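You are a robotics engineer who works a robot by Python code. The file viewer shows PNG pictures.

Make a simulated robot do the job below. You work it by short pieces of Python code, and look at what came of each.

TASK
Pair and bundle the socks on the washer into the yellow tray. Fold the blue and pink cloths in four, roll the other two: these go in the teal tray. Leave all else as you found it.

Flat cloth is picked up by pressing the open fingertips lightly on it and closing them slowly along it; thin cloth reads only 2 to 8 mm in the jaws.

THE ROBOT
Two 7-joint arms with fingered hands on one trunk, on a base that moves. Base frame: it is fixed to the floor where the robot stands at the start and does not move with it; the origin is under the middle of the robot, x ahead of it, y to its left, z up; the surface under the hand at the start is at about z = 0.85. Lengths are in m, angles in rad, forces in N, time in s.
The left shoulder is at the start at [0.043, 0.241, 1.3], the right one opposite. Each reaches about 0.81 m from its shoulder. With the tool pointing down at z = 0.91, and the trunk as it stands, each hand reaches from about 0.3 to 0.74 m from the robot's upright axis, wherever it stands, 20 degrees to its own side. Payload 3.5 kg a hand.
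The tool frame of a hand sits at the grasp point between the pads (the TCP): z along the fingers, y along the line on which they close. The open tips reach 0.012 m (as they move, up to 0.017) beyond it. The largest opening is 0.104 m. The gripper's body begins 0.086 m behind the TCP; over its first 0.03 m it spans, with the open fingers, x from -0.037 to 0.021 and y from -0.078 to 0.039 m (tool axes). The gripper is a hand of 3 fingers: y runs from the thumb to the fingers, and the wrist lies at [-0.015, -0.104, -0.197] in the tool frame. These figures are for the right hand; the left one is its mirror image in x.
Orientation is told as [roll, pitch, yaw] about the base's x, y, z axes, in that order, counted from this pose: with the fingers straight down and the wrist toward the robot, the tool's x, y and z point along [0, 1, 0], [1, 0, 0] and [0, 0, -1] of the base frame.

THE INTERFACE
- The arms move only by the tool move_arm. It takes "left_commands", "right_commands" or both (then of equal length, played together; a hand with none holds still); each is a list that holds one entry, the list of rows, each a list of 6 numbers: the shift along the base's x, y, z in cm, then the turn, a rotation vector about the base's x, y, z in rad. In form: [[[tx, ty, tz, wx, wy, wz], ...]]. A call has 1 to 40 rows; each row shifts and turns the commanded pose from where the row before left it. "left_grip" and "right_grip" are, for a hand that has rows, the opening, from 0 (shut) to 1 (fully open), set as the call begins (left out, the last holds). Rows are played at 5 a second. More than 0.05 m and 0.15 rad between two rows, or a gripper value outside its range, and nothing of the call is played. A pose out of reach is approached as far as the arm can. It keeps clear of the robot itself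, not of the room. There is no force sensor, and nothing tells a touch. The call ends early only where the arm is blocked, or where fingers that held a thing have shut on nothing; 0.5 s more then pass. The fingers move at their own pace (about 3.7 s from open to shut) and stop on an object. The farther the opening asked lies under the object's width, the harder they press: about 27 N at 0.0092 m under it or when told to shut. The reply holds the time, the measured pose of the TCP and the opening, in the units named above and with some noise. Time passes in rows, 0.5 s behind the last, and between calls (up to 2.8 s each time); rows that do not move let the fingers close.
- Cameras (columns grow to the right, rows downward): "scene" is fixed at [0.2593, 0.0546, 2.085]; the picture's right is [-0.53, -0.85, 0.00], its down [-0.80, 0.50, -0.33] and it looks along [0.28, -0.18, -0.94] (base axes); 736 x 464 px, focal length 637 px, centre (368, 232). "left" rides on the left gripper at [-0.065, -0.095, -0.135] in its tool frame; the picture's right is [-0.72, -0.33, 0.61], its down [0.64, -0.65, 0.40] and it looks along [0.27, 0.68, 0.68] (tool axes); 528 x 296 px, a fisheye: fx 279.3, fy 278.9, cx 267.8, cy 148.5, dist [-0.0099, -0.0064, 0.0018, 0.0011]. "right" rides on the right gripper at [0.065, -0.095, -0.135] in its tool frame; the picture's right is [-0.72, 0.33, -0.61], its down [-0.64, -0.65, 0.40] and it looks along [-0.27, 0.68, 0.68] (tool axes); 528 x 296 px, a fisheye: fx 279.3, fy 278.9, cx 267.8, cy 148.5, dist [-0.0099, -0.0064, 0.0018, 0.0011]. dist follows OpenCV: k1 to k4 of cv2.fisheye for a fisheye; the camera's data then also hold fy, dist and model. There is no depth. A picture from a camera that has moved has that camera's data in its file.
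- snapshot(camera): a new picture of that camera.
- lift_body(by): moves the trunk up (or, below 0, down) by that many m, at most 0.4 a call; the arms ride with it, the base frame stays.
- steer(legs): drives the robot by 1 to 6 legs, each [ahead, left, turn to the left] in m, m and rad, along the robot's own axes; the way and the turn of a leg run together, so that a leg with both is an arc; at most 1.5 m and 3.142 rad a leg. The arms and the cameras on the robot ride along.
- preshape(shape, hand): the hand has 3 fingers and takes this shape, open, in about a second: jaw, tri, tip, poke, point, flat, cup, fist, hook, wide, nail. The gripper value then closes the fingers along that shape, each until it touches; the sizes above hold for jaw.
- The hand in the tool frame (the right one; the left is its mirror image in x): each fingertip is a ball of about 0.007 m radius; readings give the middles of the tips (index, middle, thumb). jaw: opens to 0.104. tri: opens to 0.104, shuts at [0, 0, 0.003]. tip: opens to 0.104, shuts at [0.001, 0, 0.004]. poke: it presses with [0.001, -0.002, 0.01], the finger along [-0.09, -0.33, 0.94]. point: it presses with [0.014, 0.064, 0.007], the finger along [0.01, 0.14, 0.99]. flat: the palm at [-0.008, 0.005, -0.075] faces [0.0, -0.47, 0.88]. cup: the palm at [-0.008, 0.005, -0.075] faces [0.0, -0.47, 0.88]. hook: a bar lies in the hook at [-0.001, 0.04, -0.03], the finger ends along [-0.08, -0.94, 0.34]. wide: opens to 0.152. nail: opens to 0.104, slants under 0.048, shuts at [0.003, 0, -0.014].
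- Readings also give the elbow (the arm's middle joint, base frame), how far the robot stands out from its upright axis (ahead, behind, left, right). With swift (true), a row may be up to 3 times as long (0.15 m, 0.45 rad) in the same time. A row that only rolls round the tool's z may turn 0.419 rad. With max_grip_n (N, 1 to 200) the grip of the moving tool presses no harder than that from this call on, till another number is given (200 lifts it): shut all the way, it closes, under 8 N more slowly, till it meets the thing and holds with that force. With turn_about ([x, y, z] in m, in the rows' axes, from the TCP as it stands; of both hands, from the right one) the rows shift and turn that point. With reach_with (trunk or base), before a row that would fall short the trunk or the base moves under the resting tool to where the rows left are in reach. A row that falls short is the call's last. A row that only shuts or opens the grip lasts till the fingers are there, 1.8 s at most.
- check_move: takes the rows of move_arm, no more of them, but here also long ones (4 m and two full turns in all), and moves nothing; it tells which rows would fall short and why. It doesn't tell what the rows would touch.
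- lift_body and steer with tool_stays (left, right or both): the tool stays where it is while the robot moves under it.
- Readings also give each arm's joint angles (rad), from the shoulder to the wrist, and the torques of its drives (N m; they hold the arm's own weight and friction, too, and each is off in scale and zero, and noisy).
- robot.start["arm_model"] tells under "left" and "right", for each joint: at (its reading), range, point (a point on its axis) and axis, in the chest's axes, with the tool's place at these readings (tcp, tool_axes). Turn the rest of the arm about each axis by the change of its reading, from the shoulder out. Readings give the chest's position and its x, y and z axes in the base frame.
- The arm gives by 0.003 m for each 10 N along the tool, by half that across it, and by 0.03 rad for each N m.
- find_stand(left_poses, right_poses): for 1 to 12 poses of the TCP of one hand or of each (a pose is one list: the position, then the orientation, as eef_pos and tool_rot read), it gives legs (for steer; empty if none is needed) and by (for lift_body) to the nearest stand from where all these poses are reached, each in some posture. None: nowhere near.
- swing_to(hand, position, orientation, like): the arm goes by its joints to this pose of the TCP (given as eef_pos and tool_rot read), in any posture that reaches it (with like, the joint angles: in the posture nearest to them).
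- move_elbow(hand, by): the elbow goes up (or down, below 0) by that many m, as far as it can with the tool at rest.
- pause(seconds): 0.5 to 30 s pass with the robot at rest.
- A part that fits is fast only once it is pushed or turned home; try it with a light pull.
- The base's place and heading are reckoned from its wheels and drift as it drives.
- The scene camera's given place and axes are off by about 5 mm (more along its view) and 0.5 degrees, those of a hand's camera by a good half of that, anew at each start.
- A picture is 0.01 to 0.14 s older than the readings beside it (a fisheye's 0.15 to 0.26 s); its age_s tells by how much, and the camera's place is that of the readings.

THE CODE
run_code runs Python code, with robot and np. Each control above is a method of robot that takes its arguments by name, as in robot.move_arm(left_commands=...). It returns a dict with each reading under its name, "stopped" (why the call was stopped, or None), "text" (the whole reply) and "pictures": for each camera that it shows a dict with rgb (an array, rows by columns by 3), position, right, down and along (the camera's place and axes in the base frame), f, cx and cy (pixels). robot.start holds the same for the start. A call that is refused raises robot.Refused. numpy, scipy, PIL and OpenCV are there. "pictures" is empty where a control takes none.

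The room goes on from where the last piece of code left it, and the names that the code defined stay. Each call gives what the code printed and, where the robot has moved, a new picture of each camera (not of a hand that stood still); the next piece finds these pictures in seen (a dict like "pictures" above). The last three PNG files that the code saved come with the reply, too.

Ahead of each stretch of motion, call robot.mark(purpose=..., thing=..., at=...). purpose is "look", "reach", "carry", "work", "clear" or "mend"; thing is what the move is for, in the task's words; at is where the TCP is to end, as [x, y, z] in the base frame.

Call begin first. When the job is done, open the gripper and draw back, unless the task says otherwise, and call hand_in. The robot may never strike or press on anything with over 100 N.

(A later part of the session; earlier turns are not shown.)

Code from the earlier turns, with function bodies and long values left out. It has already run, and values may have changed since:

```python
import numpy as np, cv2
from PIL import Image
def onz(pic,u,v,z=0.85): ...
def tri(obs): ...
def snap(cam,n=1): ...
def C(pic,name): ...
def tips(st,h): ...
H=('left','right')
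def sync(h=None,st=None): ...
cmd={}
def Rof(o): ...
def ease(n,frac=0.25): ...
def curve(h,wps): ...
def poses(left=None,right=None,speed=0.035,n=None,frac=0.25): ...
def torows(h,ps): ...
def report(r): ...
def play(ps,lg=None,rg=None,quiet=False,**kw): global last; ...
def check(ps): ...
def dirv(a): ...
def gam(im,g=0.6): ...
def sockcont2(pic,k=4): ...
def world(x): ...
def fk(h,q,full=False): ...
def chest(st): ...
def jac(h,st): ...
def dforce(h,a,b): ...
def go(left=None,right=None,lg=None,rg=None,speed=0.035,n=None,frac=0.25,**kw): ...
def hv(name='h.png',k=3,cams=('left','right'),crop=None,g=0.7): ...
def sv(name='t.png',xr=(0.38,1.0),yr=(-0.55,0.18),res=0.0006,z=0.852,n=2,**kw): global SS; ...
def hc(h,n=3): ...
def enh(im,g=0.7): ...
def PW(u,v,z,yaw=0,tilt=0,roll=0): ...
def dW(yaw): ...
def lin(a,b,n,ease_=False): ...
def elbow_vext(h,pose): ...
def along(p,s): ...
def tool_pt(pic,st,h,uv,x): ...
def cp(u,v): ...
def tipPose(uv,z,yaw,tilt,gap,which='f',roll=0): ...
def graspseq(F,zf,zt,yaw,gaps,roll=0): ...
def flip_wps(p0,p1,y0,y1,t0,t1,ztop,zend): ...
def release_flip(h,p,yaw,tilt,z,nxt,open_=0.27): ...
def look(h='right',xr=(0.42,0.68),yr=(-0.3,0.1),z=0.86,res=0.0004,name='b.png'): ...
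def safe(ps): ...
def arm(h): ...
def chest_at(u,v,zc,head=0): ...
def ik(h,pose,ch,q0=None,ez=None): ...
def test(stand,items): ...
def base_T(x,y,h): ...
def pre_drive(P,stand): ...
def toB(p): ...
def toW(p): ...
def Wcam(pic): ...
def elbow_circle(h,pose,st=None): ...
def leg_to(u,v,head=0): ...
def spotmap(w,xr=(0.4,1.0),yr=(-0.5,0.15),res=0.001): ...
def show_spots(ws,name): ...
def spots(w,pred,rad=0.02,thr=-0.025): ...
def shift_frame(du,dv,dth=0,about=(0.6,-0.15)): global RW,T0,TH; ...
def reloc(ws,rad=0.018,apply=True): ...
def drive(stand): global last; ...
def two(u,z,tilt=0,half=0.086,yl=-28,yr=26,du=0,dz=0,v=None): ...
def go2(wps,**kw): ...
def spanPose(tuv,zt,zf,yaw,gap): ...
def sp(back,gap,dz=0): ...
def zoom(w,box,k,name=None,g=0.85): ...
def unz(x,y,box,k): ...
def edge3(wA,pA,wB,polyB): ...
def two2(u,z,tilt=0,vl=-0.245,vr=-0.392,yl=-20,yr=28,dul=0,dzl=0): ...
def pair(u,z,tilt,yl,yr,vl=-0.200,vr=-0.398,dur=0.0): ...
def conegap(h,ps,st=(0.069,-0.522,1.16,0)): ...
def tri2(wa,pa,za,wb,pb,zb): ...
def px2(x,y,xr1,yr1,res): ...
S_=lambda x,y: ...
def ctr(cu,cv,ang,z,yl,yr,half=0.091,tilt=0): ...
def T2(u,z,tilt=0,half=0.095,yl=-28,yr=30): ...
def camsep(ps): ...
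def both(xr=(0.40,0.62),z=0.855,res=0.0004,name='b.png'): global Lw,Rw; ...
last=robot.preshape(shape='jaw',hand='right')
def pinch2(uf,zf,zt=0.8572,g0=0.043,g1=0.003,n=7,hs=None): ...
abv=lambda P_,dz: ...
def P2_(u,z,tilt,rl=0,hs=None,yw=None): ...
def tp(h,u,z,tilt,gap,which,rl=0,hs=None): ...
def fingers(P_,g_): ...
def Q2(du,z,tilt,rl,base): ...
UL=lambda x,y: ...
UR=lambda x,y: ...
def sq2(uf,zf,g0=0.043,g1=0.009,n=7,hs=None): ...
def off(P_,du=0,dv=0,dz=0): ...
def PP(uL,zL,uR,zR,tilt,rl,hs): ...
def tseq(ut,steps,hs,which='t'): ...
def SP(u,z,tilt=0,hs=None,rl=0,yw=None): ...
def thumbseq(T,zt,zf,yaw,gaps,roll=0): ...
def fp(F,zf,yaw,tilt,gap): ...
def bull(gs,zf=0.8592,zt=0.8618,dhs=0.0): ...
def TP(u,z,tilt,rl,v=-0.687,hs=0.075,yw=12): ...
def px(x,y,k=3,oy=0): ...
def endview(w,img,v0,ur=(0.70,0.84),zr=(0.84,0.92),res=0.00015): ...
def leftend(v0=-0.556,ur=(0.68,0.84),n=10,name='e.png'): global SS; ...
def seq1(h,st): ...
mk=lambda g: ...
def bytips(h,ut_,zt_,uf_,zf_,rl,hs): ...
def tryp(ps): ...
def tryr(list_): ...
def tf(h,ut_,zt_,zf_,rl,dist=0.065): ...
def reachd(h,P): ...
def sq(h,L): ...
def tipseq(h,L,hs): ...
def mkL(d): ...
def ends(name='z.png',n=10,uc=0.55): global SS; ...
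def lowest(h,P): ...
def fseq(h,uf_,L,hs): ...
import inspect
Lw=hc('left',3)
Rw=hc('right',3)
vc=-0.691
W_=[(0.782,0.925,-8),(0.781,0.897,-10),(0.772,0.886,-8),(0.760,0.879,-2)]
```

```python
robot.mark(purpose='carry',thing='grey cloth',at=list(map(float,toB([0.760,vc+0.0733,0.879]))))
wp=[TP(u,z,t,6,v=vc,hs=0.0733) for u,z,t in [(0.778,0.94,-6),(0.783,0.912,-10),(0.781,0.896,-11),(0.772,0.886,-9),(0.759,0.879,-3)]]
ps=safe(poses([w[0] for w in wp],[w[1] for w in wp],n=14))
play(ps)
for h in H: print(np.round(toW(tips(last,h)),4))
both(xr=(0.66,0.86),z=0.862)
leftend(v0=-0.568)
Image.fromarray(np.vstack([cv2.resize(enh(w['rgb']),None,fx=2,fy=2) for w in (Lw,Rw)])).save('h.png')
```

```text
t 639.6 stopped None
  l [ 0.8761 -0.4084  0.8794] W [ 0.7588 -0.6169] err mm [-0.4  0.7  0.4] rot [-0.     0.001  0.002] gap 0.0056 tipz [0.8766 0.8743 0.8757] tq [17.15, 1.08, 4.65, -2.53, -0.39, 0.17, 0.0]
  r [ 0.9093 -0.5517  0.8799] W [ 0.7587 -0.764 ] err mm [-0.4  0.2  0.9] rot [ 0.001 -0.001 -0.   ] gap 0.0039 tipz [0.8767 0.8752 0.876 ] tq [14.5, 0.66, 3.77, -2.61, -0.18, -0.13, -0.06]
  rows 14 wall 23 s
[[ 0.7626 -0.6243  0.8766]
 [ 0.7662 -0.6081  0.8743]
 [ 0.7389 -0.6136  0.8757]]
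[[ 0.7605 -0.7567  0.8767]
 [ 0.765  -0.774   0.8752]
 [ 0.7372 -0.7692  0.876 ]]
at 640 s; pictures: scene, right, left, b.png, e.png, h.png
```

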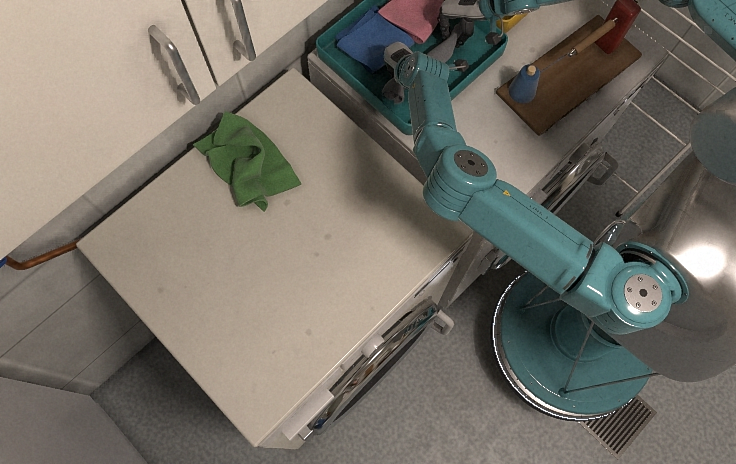

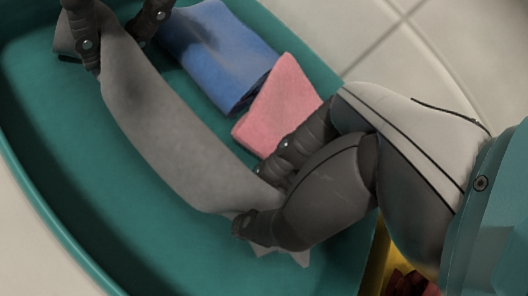

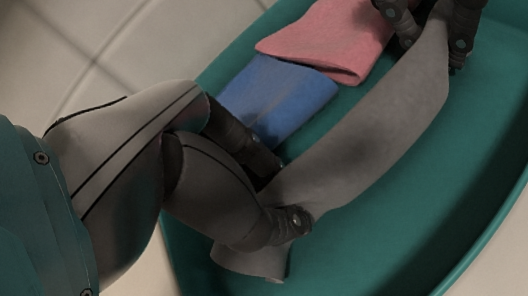

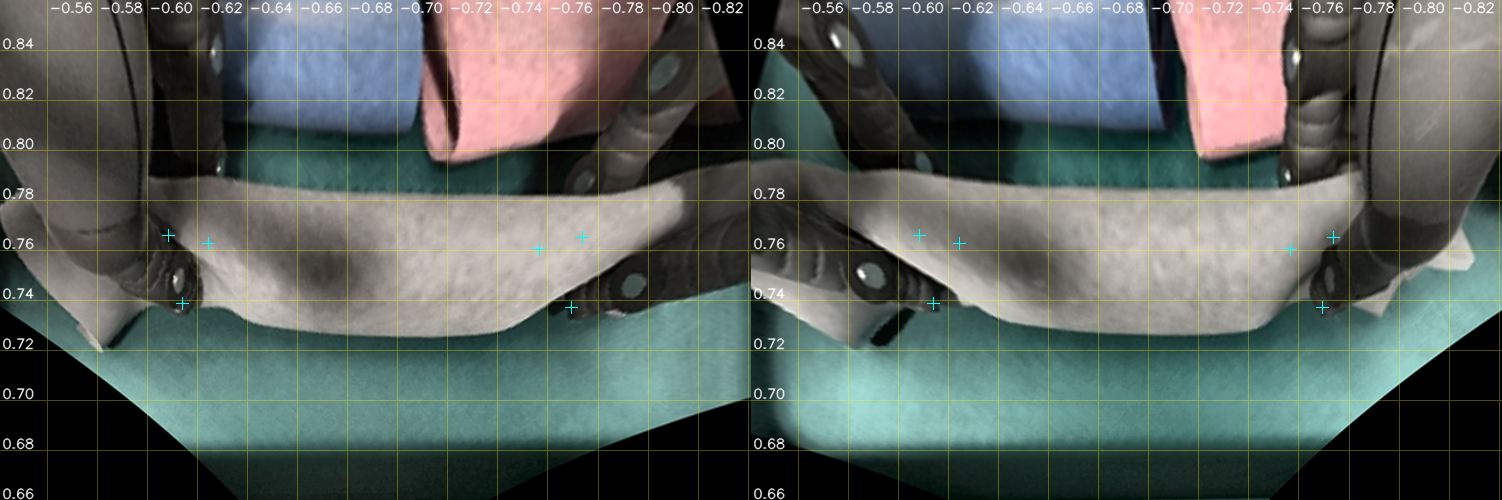

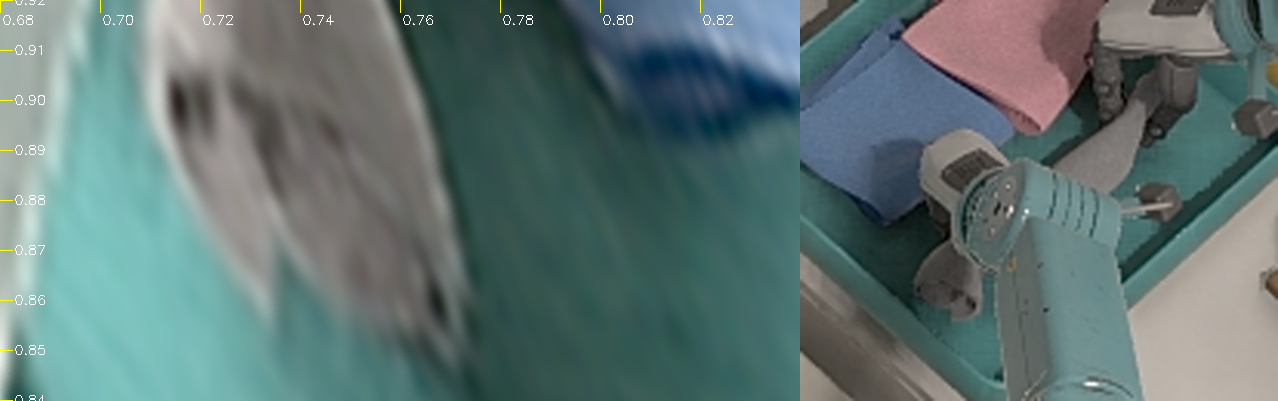

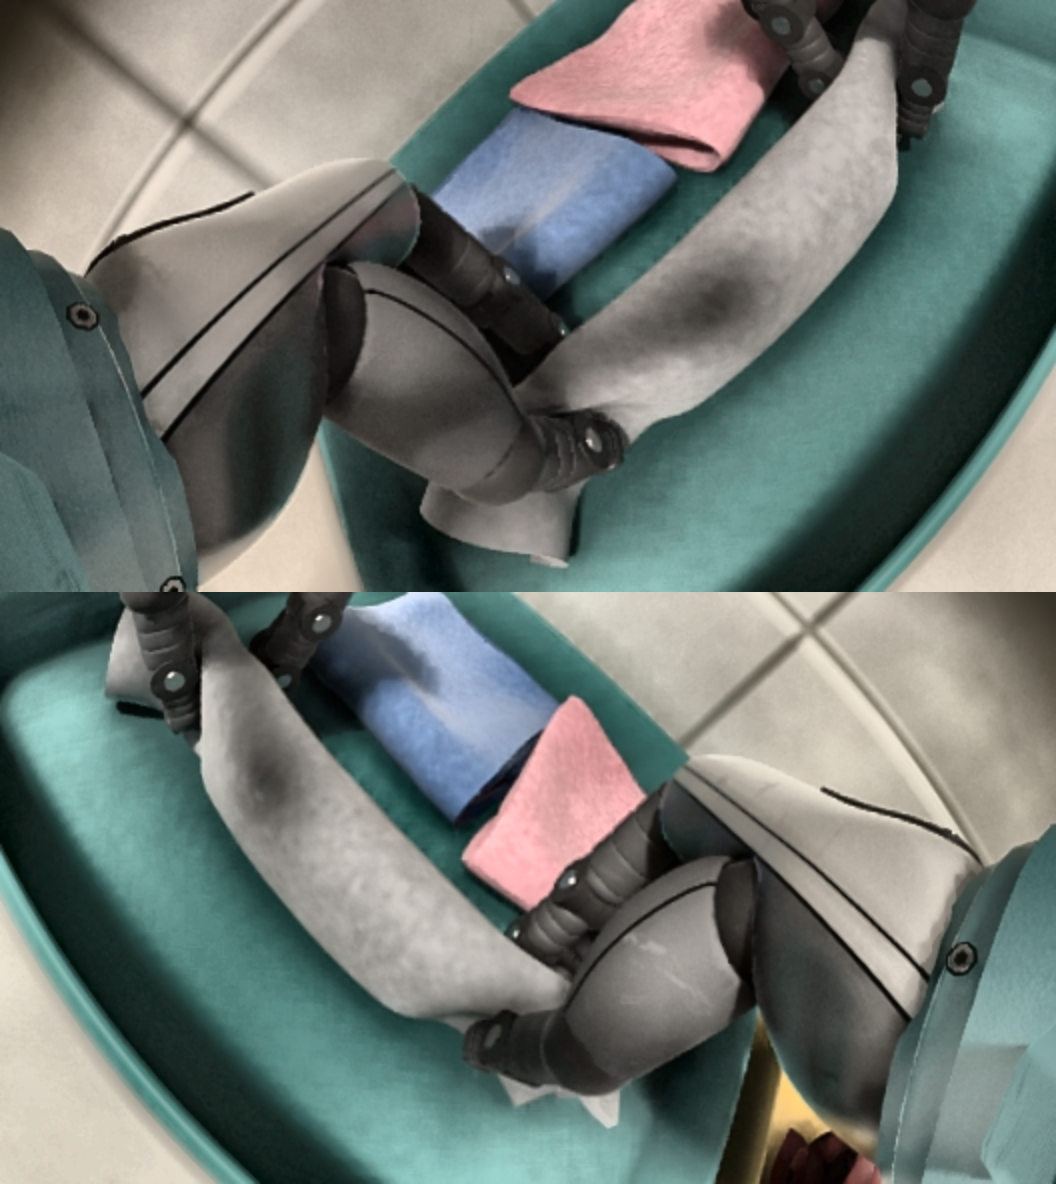

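```python
SS=Wcam(C(snap('scene',16),'scene'))
a=zoom(SS,(372,68,416,112),16,g=0.6)
Lw=hc('left',5); Rw=hc('right',5)
b=cv2.resize(enh(Lw['rgb'])[205:295,200:330],None,fx=704/90,fy=704/90,interpolation=cv2.INTER_CUBIC)
Image.fromarray(np.hstack([a[:704],b[:704]])).save('z.png')
b1=cv2.resize(enh(Rw['rgb'])[195:285,205:335],None,fx=6,fy=6,interpolation=cv2.INTER_CUBIC)
b2=cv2.resize(enh(Rw['rgb'])[0:90,30:160],None,fx=6,fy=6,interpolation=cv2.INTER_CUBIC)
Image.fromarray(np.hstack([b2,b1])).save('y.png')
```

```text
at 640 s; pictures: z.png, y.png
```

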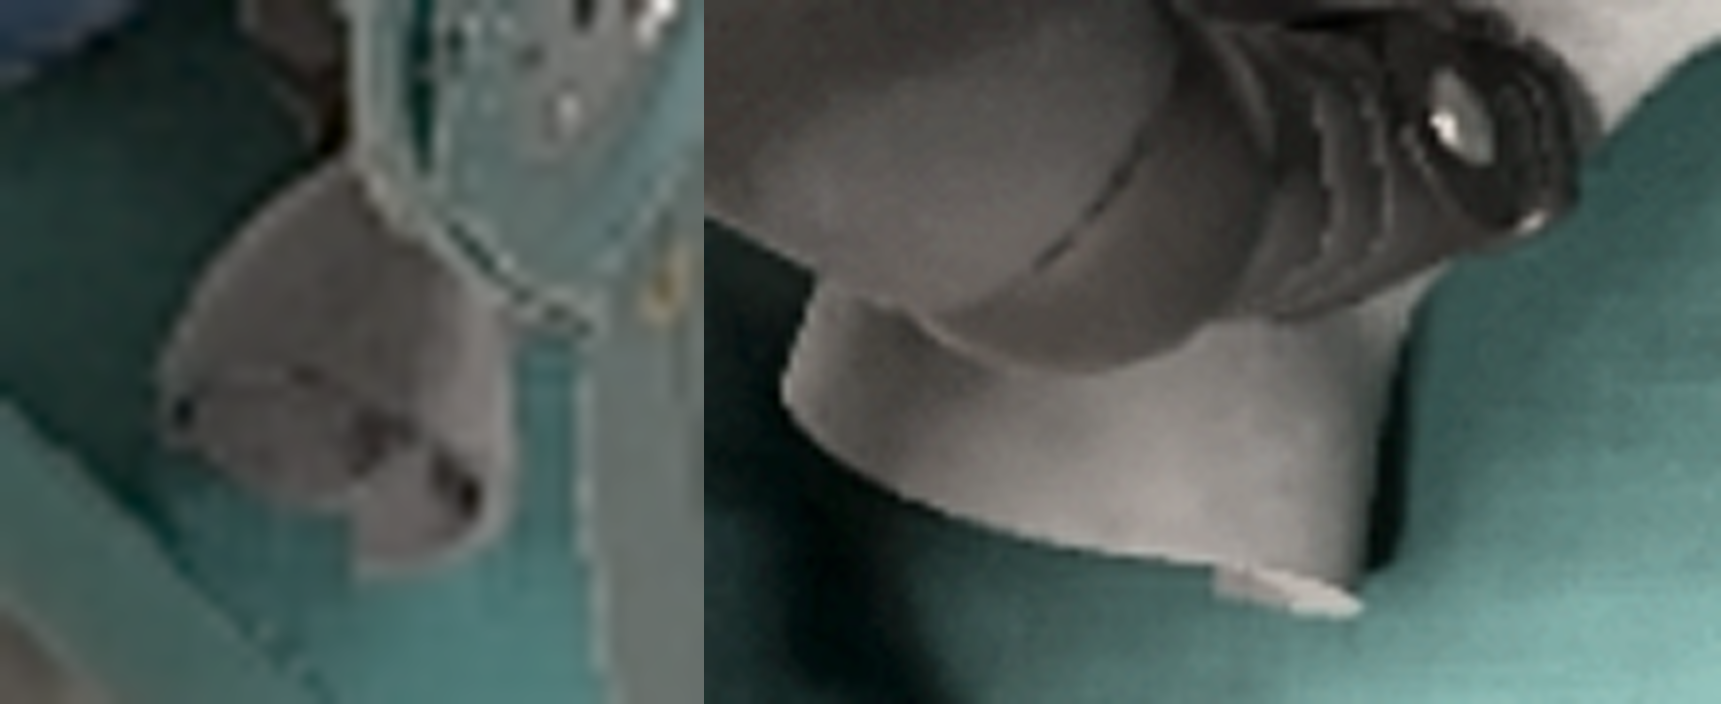

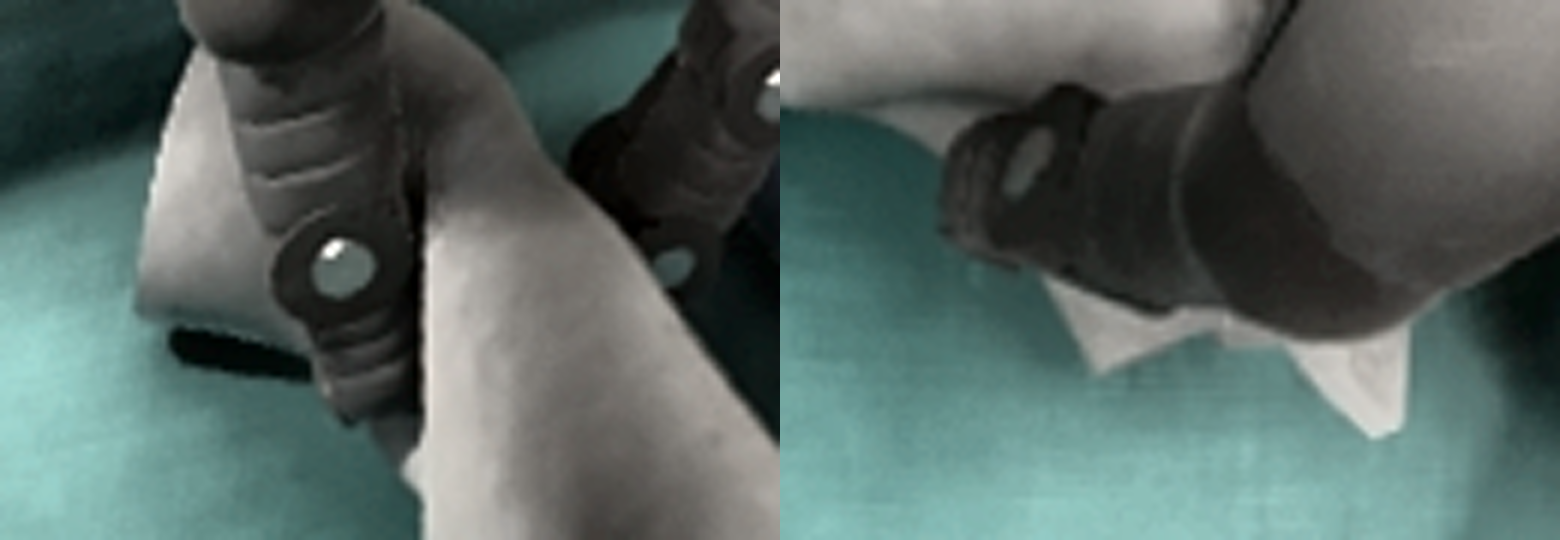

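```python
b1=cv2.resize(enh(Lw['rgb'])[10:110,410:500],None,fx=8,fy=8,interpolation=cv2.INTER_CUBIC)
b2=cv2.resize(enh(Rw['rgb'])[180:280,180:320],None,fx=8,fy=8,interpolation=cv2.INTER_CUBIC)
Image.fromarray(np.hstack([b1,b2])).save('y.png')
```

```text
at 640 s; pictures: y.png
```

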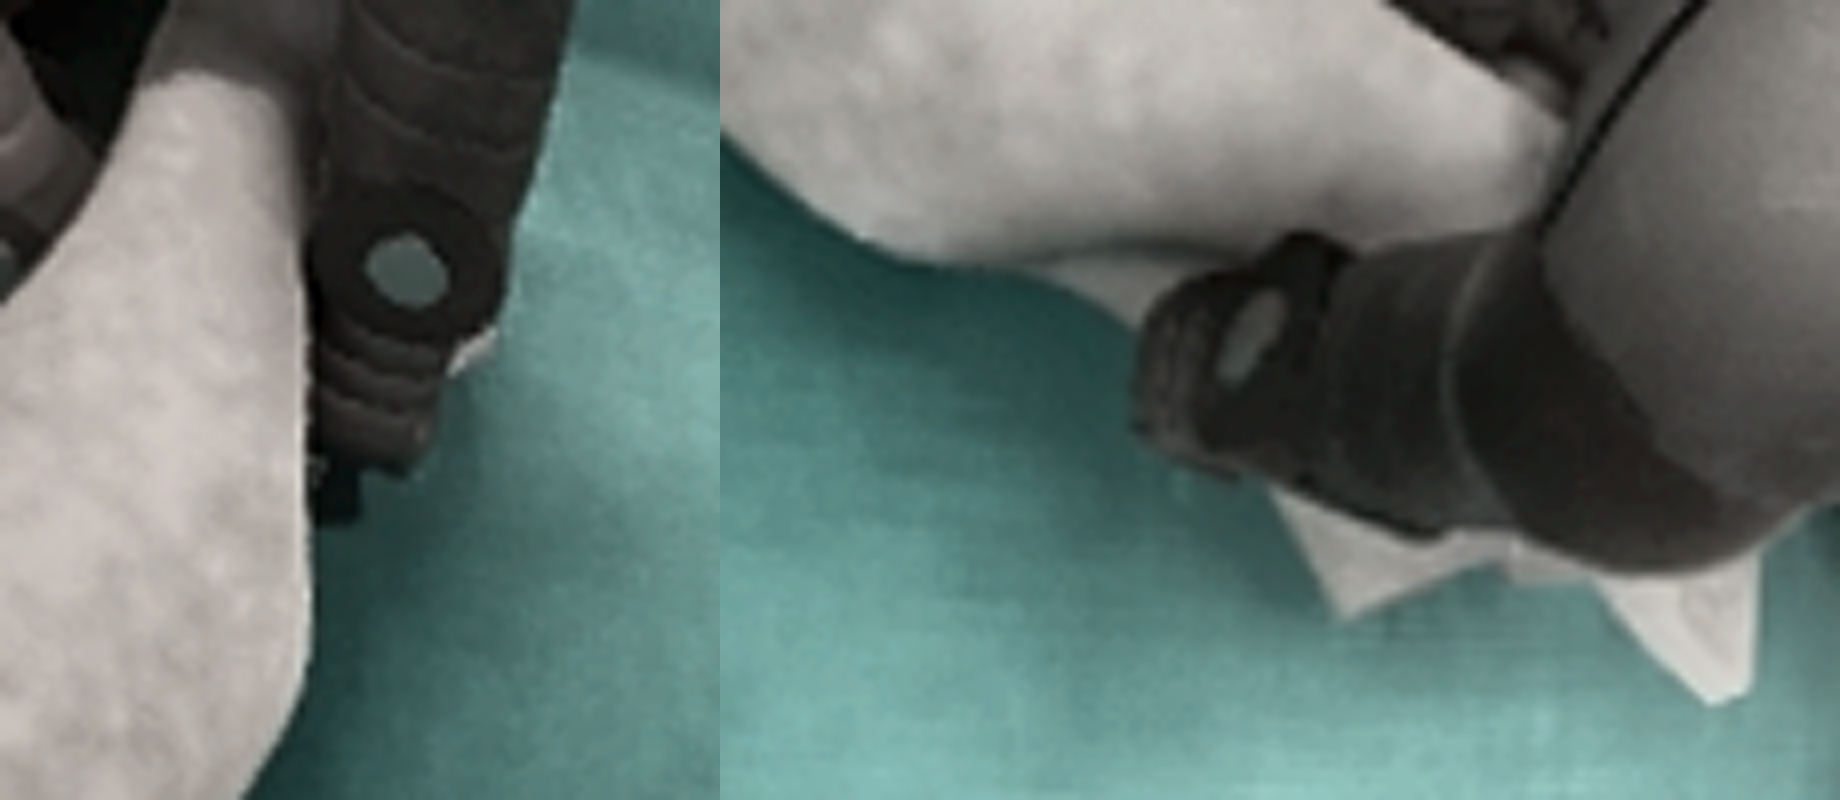

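```python
print(tri([(Lw,410+497/8,10+335/8),(Rw,180+(1345-720)/8,180+622/8)]))
print(tri([(Lw,410+497/8,10+335/8),(Rw,180+(1720-720)/8,180+705/8)]))
for z in (0.856,0.865,0.875): print(z,onz(Rw,180+(1345-720)/8,180+622/8,z),onz(Rw,180+(1135-720)/8,180+325/8,z),onz(Rw,180+(1720-720)/8,180+705/8,z))
```

```text
(array([ 0.7361, -0.7952,  0.8571]), [0.0003, 0.0003])
(array([ 0.7724, -0.8481,  0.8147]), [0.0124, 0.0124])
0.856 [ 0.7371 -0.7957  0.856 ] [ 0.7449 -0.7655  0.856 ] [ 0.7571 -0.8323  0.856 ]
0.865 [ 0.7318 -0.7925  0.865 ] [ 0.7391 -0.764   0.865 ] [ 0.7507 -0.827   0.865 ]
0.875 [ 0.7258 -0.7889  0.875 ] [ 0.7327 -0.7623  0.875 ] [ 0.7435 -0.8212  0.875 ]
at 640 s; pictures: none, as the robot has not moved
```

```python
robot.mark(purpose='clear',thing='grey cloth',at=list(map(float,toB([0.735,vc+0.0733,0.876]))))
ps={}
for h in H:
    t_=toW(tips(last,h)); uf=t_[:2,0].mean(); zf=t_[:2,2].mean(); vf=t_[:2,1].mean()
    hs_=abs(vf-vc)
    L=[(uf-0.025,zf,uf,zf,6),(uf-0.032,zf,uf,zf-0.001,6),(uf-0.042,zf,uf+0.001,zf-0.001,5),(uf-0.052,zf,uf+0.002,zf-0.001,5),(uf-0.060,zf-0.001,uf+0.003,zf-0.001,4),(uf-0.061,zf-0.001,uf+0.004,zf-0.001,4),(uf-0.061,zf-0.001,uf+0.004,zf-0.001,4)]
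    ps[h],g_,tl=tipseq(h,L,hs_); print(h,uf,zf,hs_,g_,tl,[np.round(toW(p[0]),4) for p in ps[h]])
print(check(ps))
```

```text
left 0.7643952015993116 0.8754464461771159 0.07480605257665374 0.05245213866622685 [np.float64(0.0), np.float64(1.8), np.float64(1.3), np.float64(1.0), np.float64(0.0), np.float64(0.0), np.float64(0.0)] [array([ 0.752 , -0.6132,  0.8789]), array([ 0.7486, -0.6125,  0.8784]), array([ 0.744 , -0.6113,  0.8784]), array([ 0.7395, -0.6102,  0.8784]), array([ 0.7359, -0.6093,  0.8779]), array([ 0.7359, -0.609 ,  0.8779]), array([ 0.7359, -0.609 ,  0.8779])]
right 0.7627370901837541 0.8759491719616597 0.07433089344654309 0.05245213866622696 [np.float64(0.0), np.float64(1.8), np.float64(1.3), np.float64(1.0), np.float64(0.0), np.float64(0.0), np.float64(0.0)] [array([ 0.7503, -0.7683,  0.8794]), array([ 0.7469, -0.7691,  0.8789]), array([ 0.7424, -0.7702,  0.8789]), array([ 0.7379, -0.7714,  0.8789]), array([ 0.7343, -0.7723,  0.8784]), array([ 0.7343, -0.7725,  0.8784]), array([ 0.7343, -0.7725,  0.8784])]
every row is in reach
left fingertips at the last pose, as now bent (base frame): [[0.857, -0.412, 0.874], [0.856, -0.395, 0.873], [0.832, -0.407, 0.875]]
right fingertips at the last pose, as now bent (base frame): [[0.888, -0.558, 0.875], [0.896, -0.574, 0.874], [0.868, -0.575, 0.876]]
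at 640 s; pictures: scene
```

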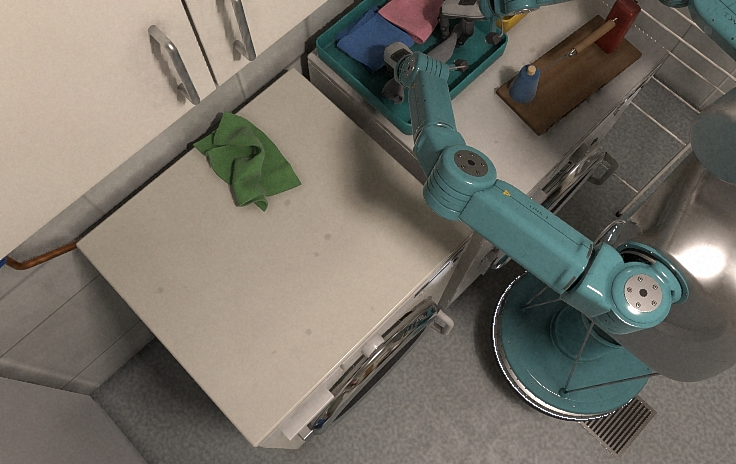

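```python
ps={}
for h in H:
    t_=toW(tips(last,h)); uf=t_[:2,0].mean(); zf=t_[:2,2].mean(); vf=t_[:2,1].mean(); hs_=abs(vf-vc)
    L=[(uf+df-d,zf-dz,uf+df,zf-dz,r) for d,df,dz,r in zip([0.018,0.024,0.030,0.036,0.042,0.048,0.054,0.060,0.062],np.linspace(0.001,0.008,9),np.linspace(0,0.003,9),np.linspace(6,4,9))]
    ps[h],g_,tl=tipseq(h,L,hs_)
print(g_)
play(safe(ps),lg=g_/0.104,rg=g_/0.104,max_grip_n=20)
for h in H: print(np.round(toW(tips(last,h)),4))
both(xr=(0.66,0.86),z=0.862)
leftend(v0=-0.568)
Image.fromarray(np.vstack([cv2.resize(enh(w['rgb']),None,fx=2,fy=2) for w in (Lw,Rw)])).save('h.png')
```

```text
0.04938511688163176
t 641.9 stopped None
  l [ 0.8576 -0.4039  0.8763] W [ 0.7418 -0.6083] err mm [0.1 1.1 0.4] rot [-0.003  0.002  0.002] gap 0.0491 tipz [0.8724 0.8712 0.8738] tq [16.29, 0.49, 5.56, -2.17, -0.16, 0.4, 0.0]
  r [ 0.893  -0.5646  0.8767] W [ 0.7399 -0.7729] err mm [ 0.2 -0.7  0.3] rot [-0.    -0.003 -0.   ] gap 0.0497 tipz [0.873  0.8728 0.8739] tq [15.78, -0.3, 4.9, -2.91, -0.1, 0.29, -0.01]
  rows 9 wall 11 s
[[ 0.7706 -0.6214  0.8724]
 [ 0.7754 -0.6045  0.8712]
 [ 0.7093 -0.6018  0.8738]]
[[ 0.7702 -0.76    0.873 ]
 [ 0.7729 -0.7763  0.8728]
 [ 0.7075 -0.7794  0.8739]]
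at 642 s; pictures: scene, right, left, b.png, e.png, h.png
```

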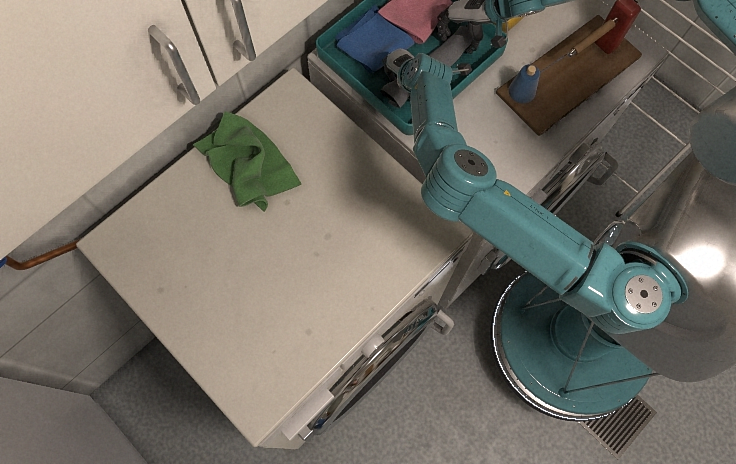

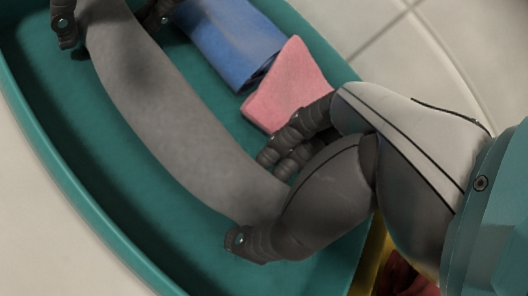

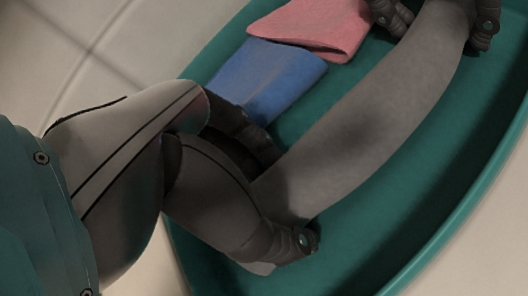

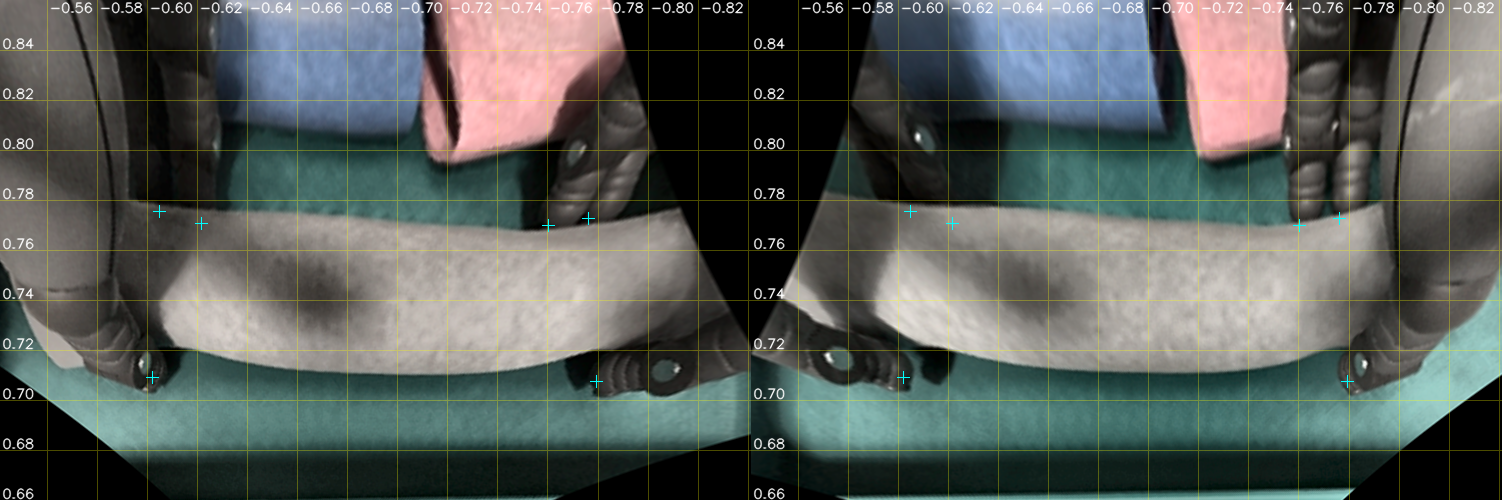

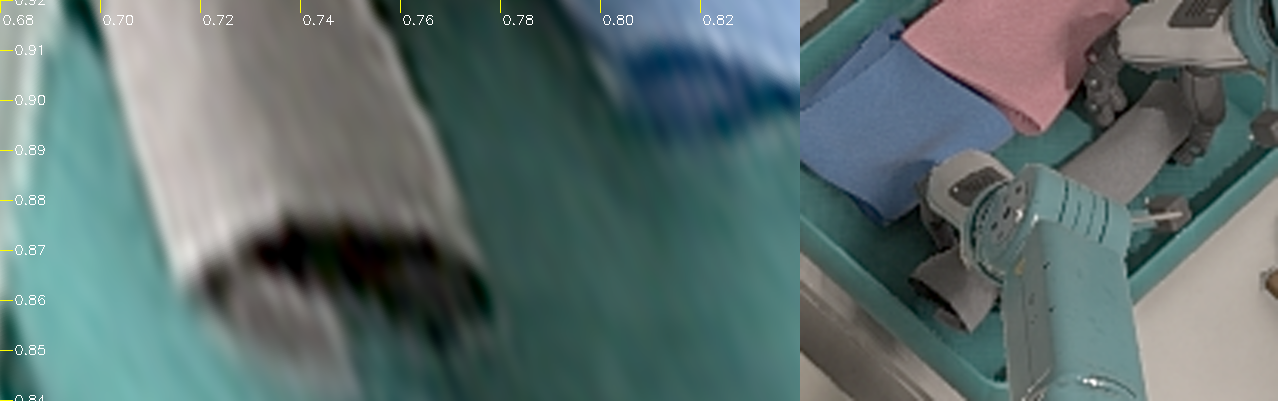

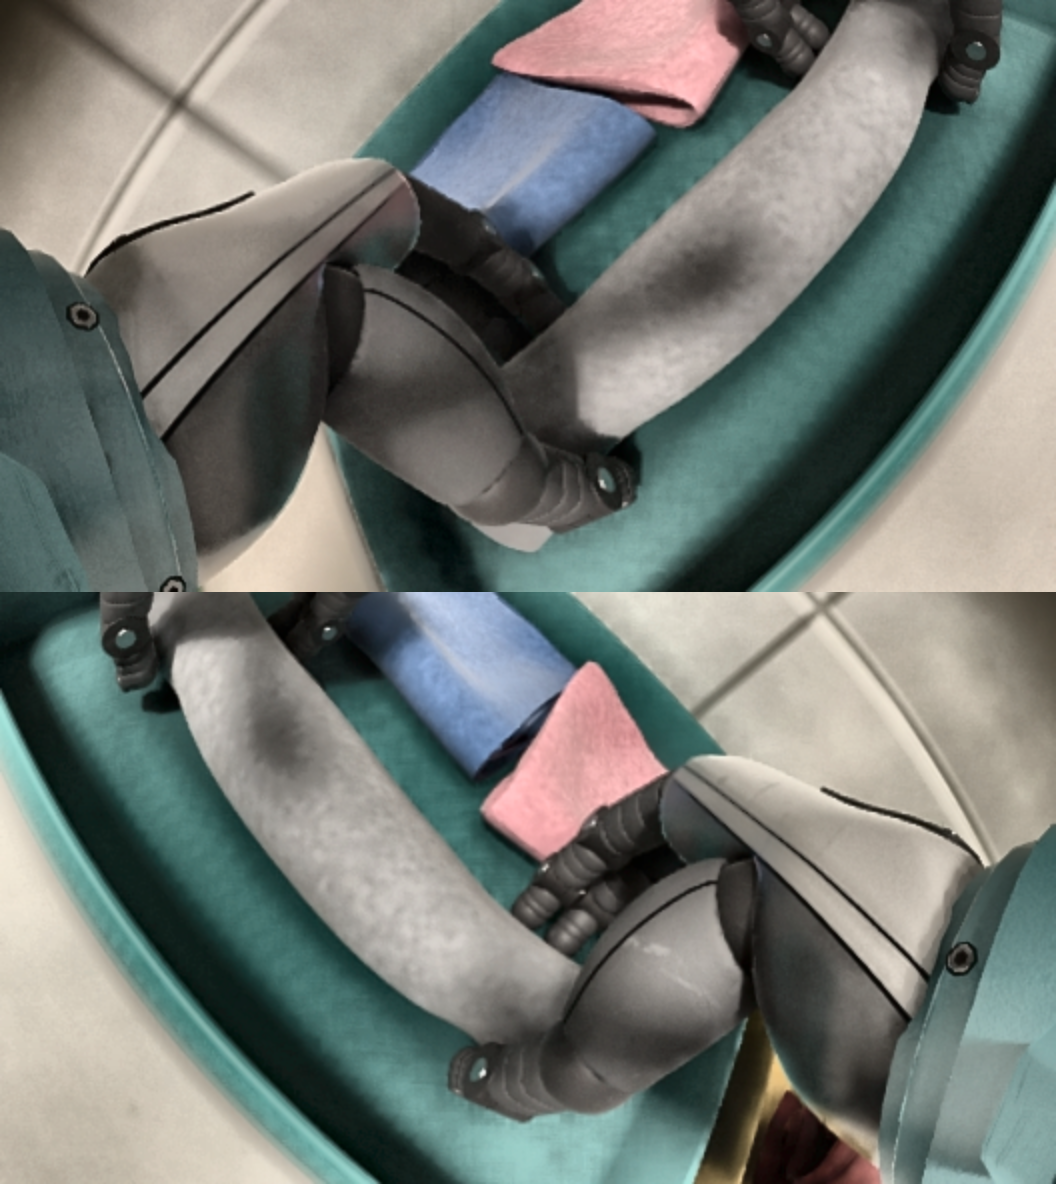

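```python
robot.mark(purpose='work',thing='grey cloth',at=list(map(float,toB([0.764,vc+0.08,0.876]))))
ps={}
for h in H:
    t_=toW(tips(last,h)); vf=t_[:2,1].mean(); hs_=abs(vf-vc)
    L=[(0.7085,0.8715,0.7715,0.873,4),(0.710,0.869,0.773,0.874,4),(0.714,0.868,0.7765,0.875,4),(0.720,0.868,0.782,0.876,4),(0.726,0.868,0.788,0.877,4),(0.730,0.868,0.792,0.877,4),(0.732,0.868,0.794,0.877,4)]
    ps[h],g_,tl=tipseq(h,L,hs_); print(tl,[round(reachd(h,p),3) for p in ps[h]])
print(conegap('right',ps['right']))
play(safe(ps))
for h in H: print(np.round(toW(tips(last,h)),4))
both(xr=(0.66,0.86),z=0.868)
leftend(v0=-0.568)
```

```text
[np.float64(-1.3), np.float64(-4.4), np.float64(-6.3), np.float64(-7.2), np.float64(-8.1), np.float64(-8.1), np.float64(-8.1)] [np.float64(0.514), np.float64(0.506), np.float64(0.505), np.float64(0.508), np.float64(0.511), np.float64(0.515), np.float64(0.517)]
[np.float64(-1.3), np.float64(-4.4), np.float64(-6.3), np.float64(-7.2), np.float64(-8.1), np.float64(-8.1), np.float64(-8.1)] [np.float64(0.513), np.float64(0.506), np.float64(0.504), np.float64(0.507), np.float64(0.51), np.float64(0.514), np.float64(0.516)]
[array([ 0.64 , -0.826,  1.069]), array([ 0.631, -0.828,  1.062]), array([ 0.629, -0.829,  1.058]), array([ 0.632, -0.83 ,  1.056]), array([ 0.635, -0.83 ,  1.055]), array([ 0.639, -0.83 ,  1.055]), array([ 0.641, -0.83 ,  1.055])]
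t 643.5 stopped None
  l [ 0.8772 -0.3962  0.8754] W [ 0.7627 -0.6053] err mm [-0.1  0.7 -0.6] rot [-0.005 -0.     0.001] gap 0.0491 tipz [0.876  0.8749 0.8682] tq [16.26, -0.18, 5.68, -2.59, -0.34, 0.36, 0.09]
  r [ 0.9161 -0.5619  0.876 ] W [ 0.763  -0.7755] err mm [ 0.5 -0.3  0. ] rot [ 0.  0. -0.] gap 0.0497 tipz [0.8768 0.8765 0.8687] tq [15.25, -0.37, 5.13, -2.67, -0.21, 0.3, 0.03]
  rows 7 wall 7 s
[[ 0.7917 -0.6184  0.876 ]
 [ 0.7966 -0.6016  0.8749]
 [ 0.7308 -0.5989  0.8682]]
[[ 0.7935 -0.7626  0.8768]
 [ 0.7962 -0.7788  0.8765]
 [ 0.7313 -0.7818  0.8687]]
at 644 s; pictures: scene, right, left, b.png, e.png
```

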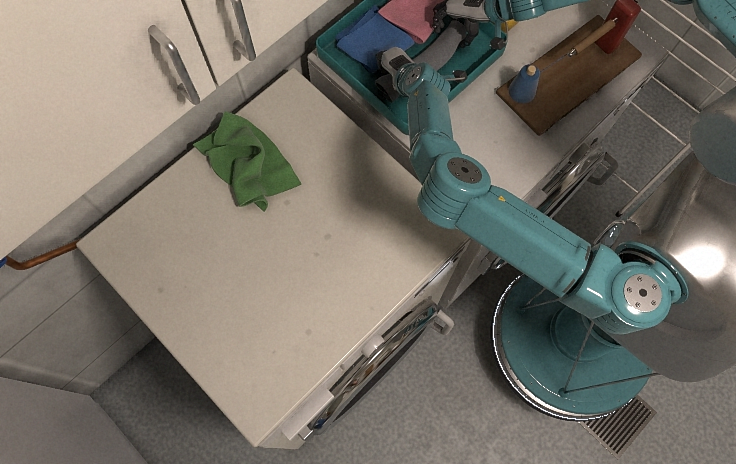

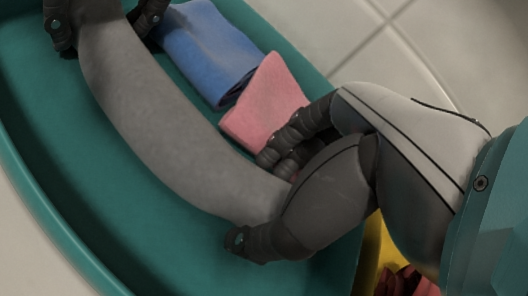

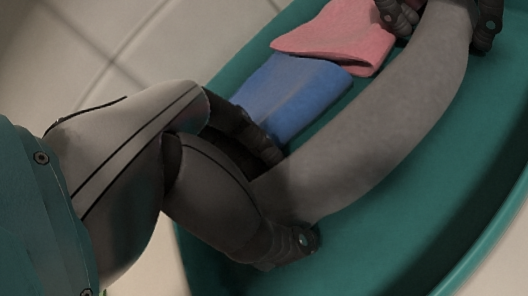

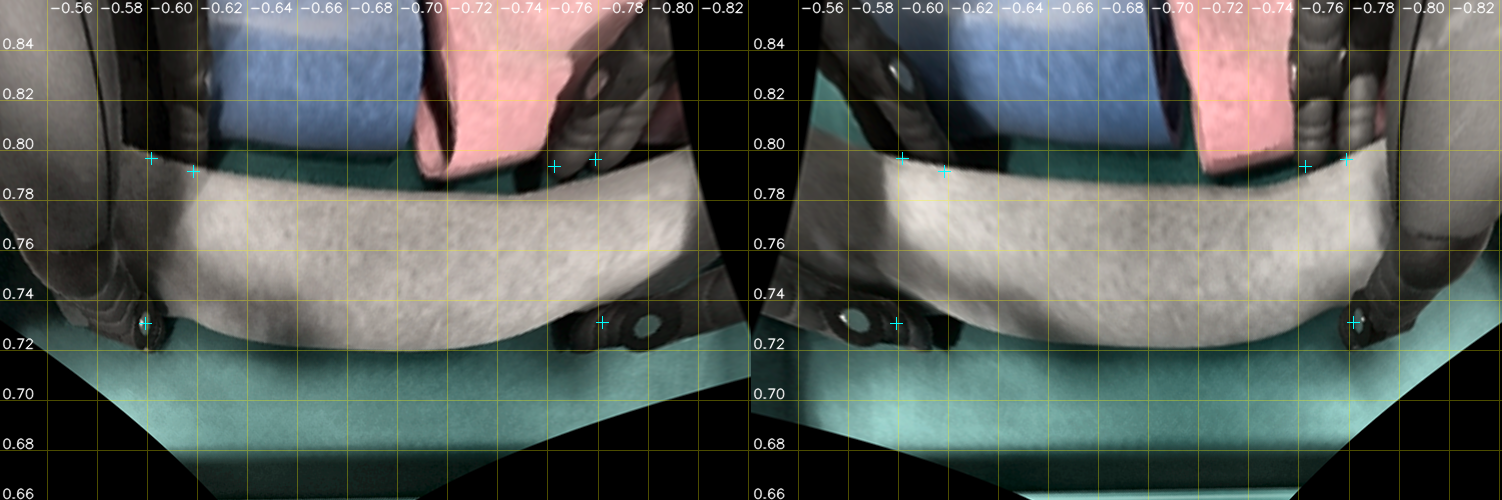

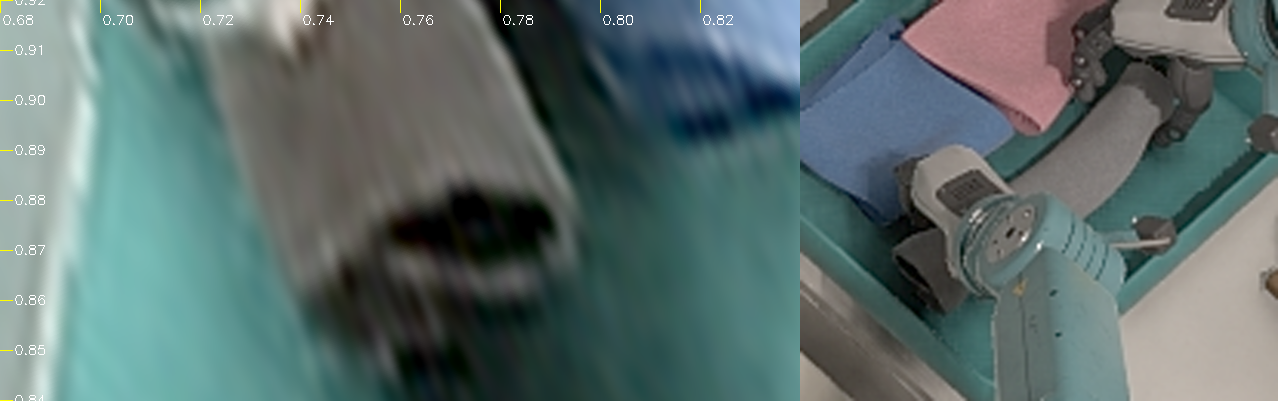

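```python
robot.mark(purpose='clear',thing='grey cloth',at=list(map(float,toB([0.72,vc+0.10,1.0]))))
wl=[off(cmd['left'],-0.002,0,0.003),off(cmd['left'],-0.004,0,0.015),off(cmd['left'],-0.004,0.0,0.045),PW(0.735,vc+0.11,0.975,-12,-2,-2),PW(0.70,vc+0.14,1.01,-12,0,0)]
wr=[off(cmd['right'],-0.002,0,0.003),off(cmd['right'],-0.004,0,0.015),off(cmd['right'],-0.004,0.0,0.045),PW(0.745,vc-0.09,0.975,12,-2,2),PW(0.72,vc-0.10,1.02,12,0,0)]
ps=poses(wl,wr,n=12)
# slow start so the thumbs come free first
print([np.round(toW(p[0]),3) for p in ps['left']][:5])
play(safe(ps),lg=0.57,rg=0.57)
sv('t.png',xr=(0.62,0.98),yr=(-0.90,-0.48),res=0.0005,z=0.87,n=6,grid=0.02)
both(xr=(0.66,0.86),z=0.868)
Image.fromarray(np.vstack([cv2.resize(enh(w['rgb']),None,fx=2,fy=2) for w in (Lw,Rw)])).save('h.png')
```

```text
[array([ 0.76 , -0.606,  0.881]), array([ 0.759, -0.606,  0.892]), array([ 0.759, -0.606,  0.908]), array([ 0.758, -0.606,  0.925]), array([ 0.755, -0.602,  0.94 ])]
t 646.4 stopped None
  l [ 0.8044 -0.3568  1.0101] W [ 0.7007 -0.5504] err mm [0.5 0.7 0.1] rot [-0.002 -0.    -0.002] gap 0.0585 tipz [1.0063 1.0059 1.0069] tq [14.41, -0.6, 6.46, -3.05, -0.27, 0.32, 0.0]
  r [ 0.8779 -0.587   1.0198] W [ 0.7201 -0.7913] err mm [ 0.1 -0.3 -0.2] rot [0.002 0.001 0.002] gap 0.0577 tipz [1.0153 1.0157 1.0167] tq [14.06, 0.1, 5.56, -3.32, -0.16, 0.27, -0.01]
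  rows 12 wall 8 s
at 646 s; pictures: scene, right, left, t.png, b.png, h.png
```

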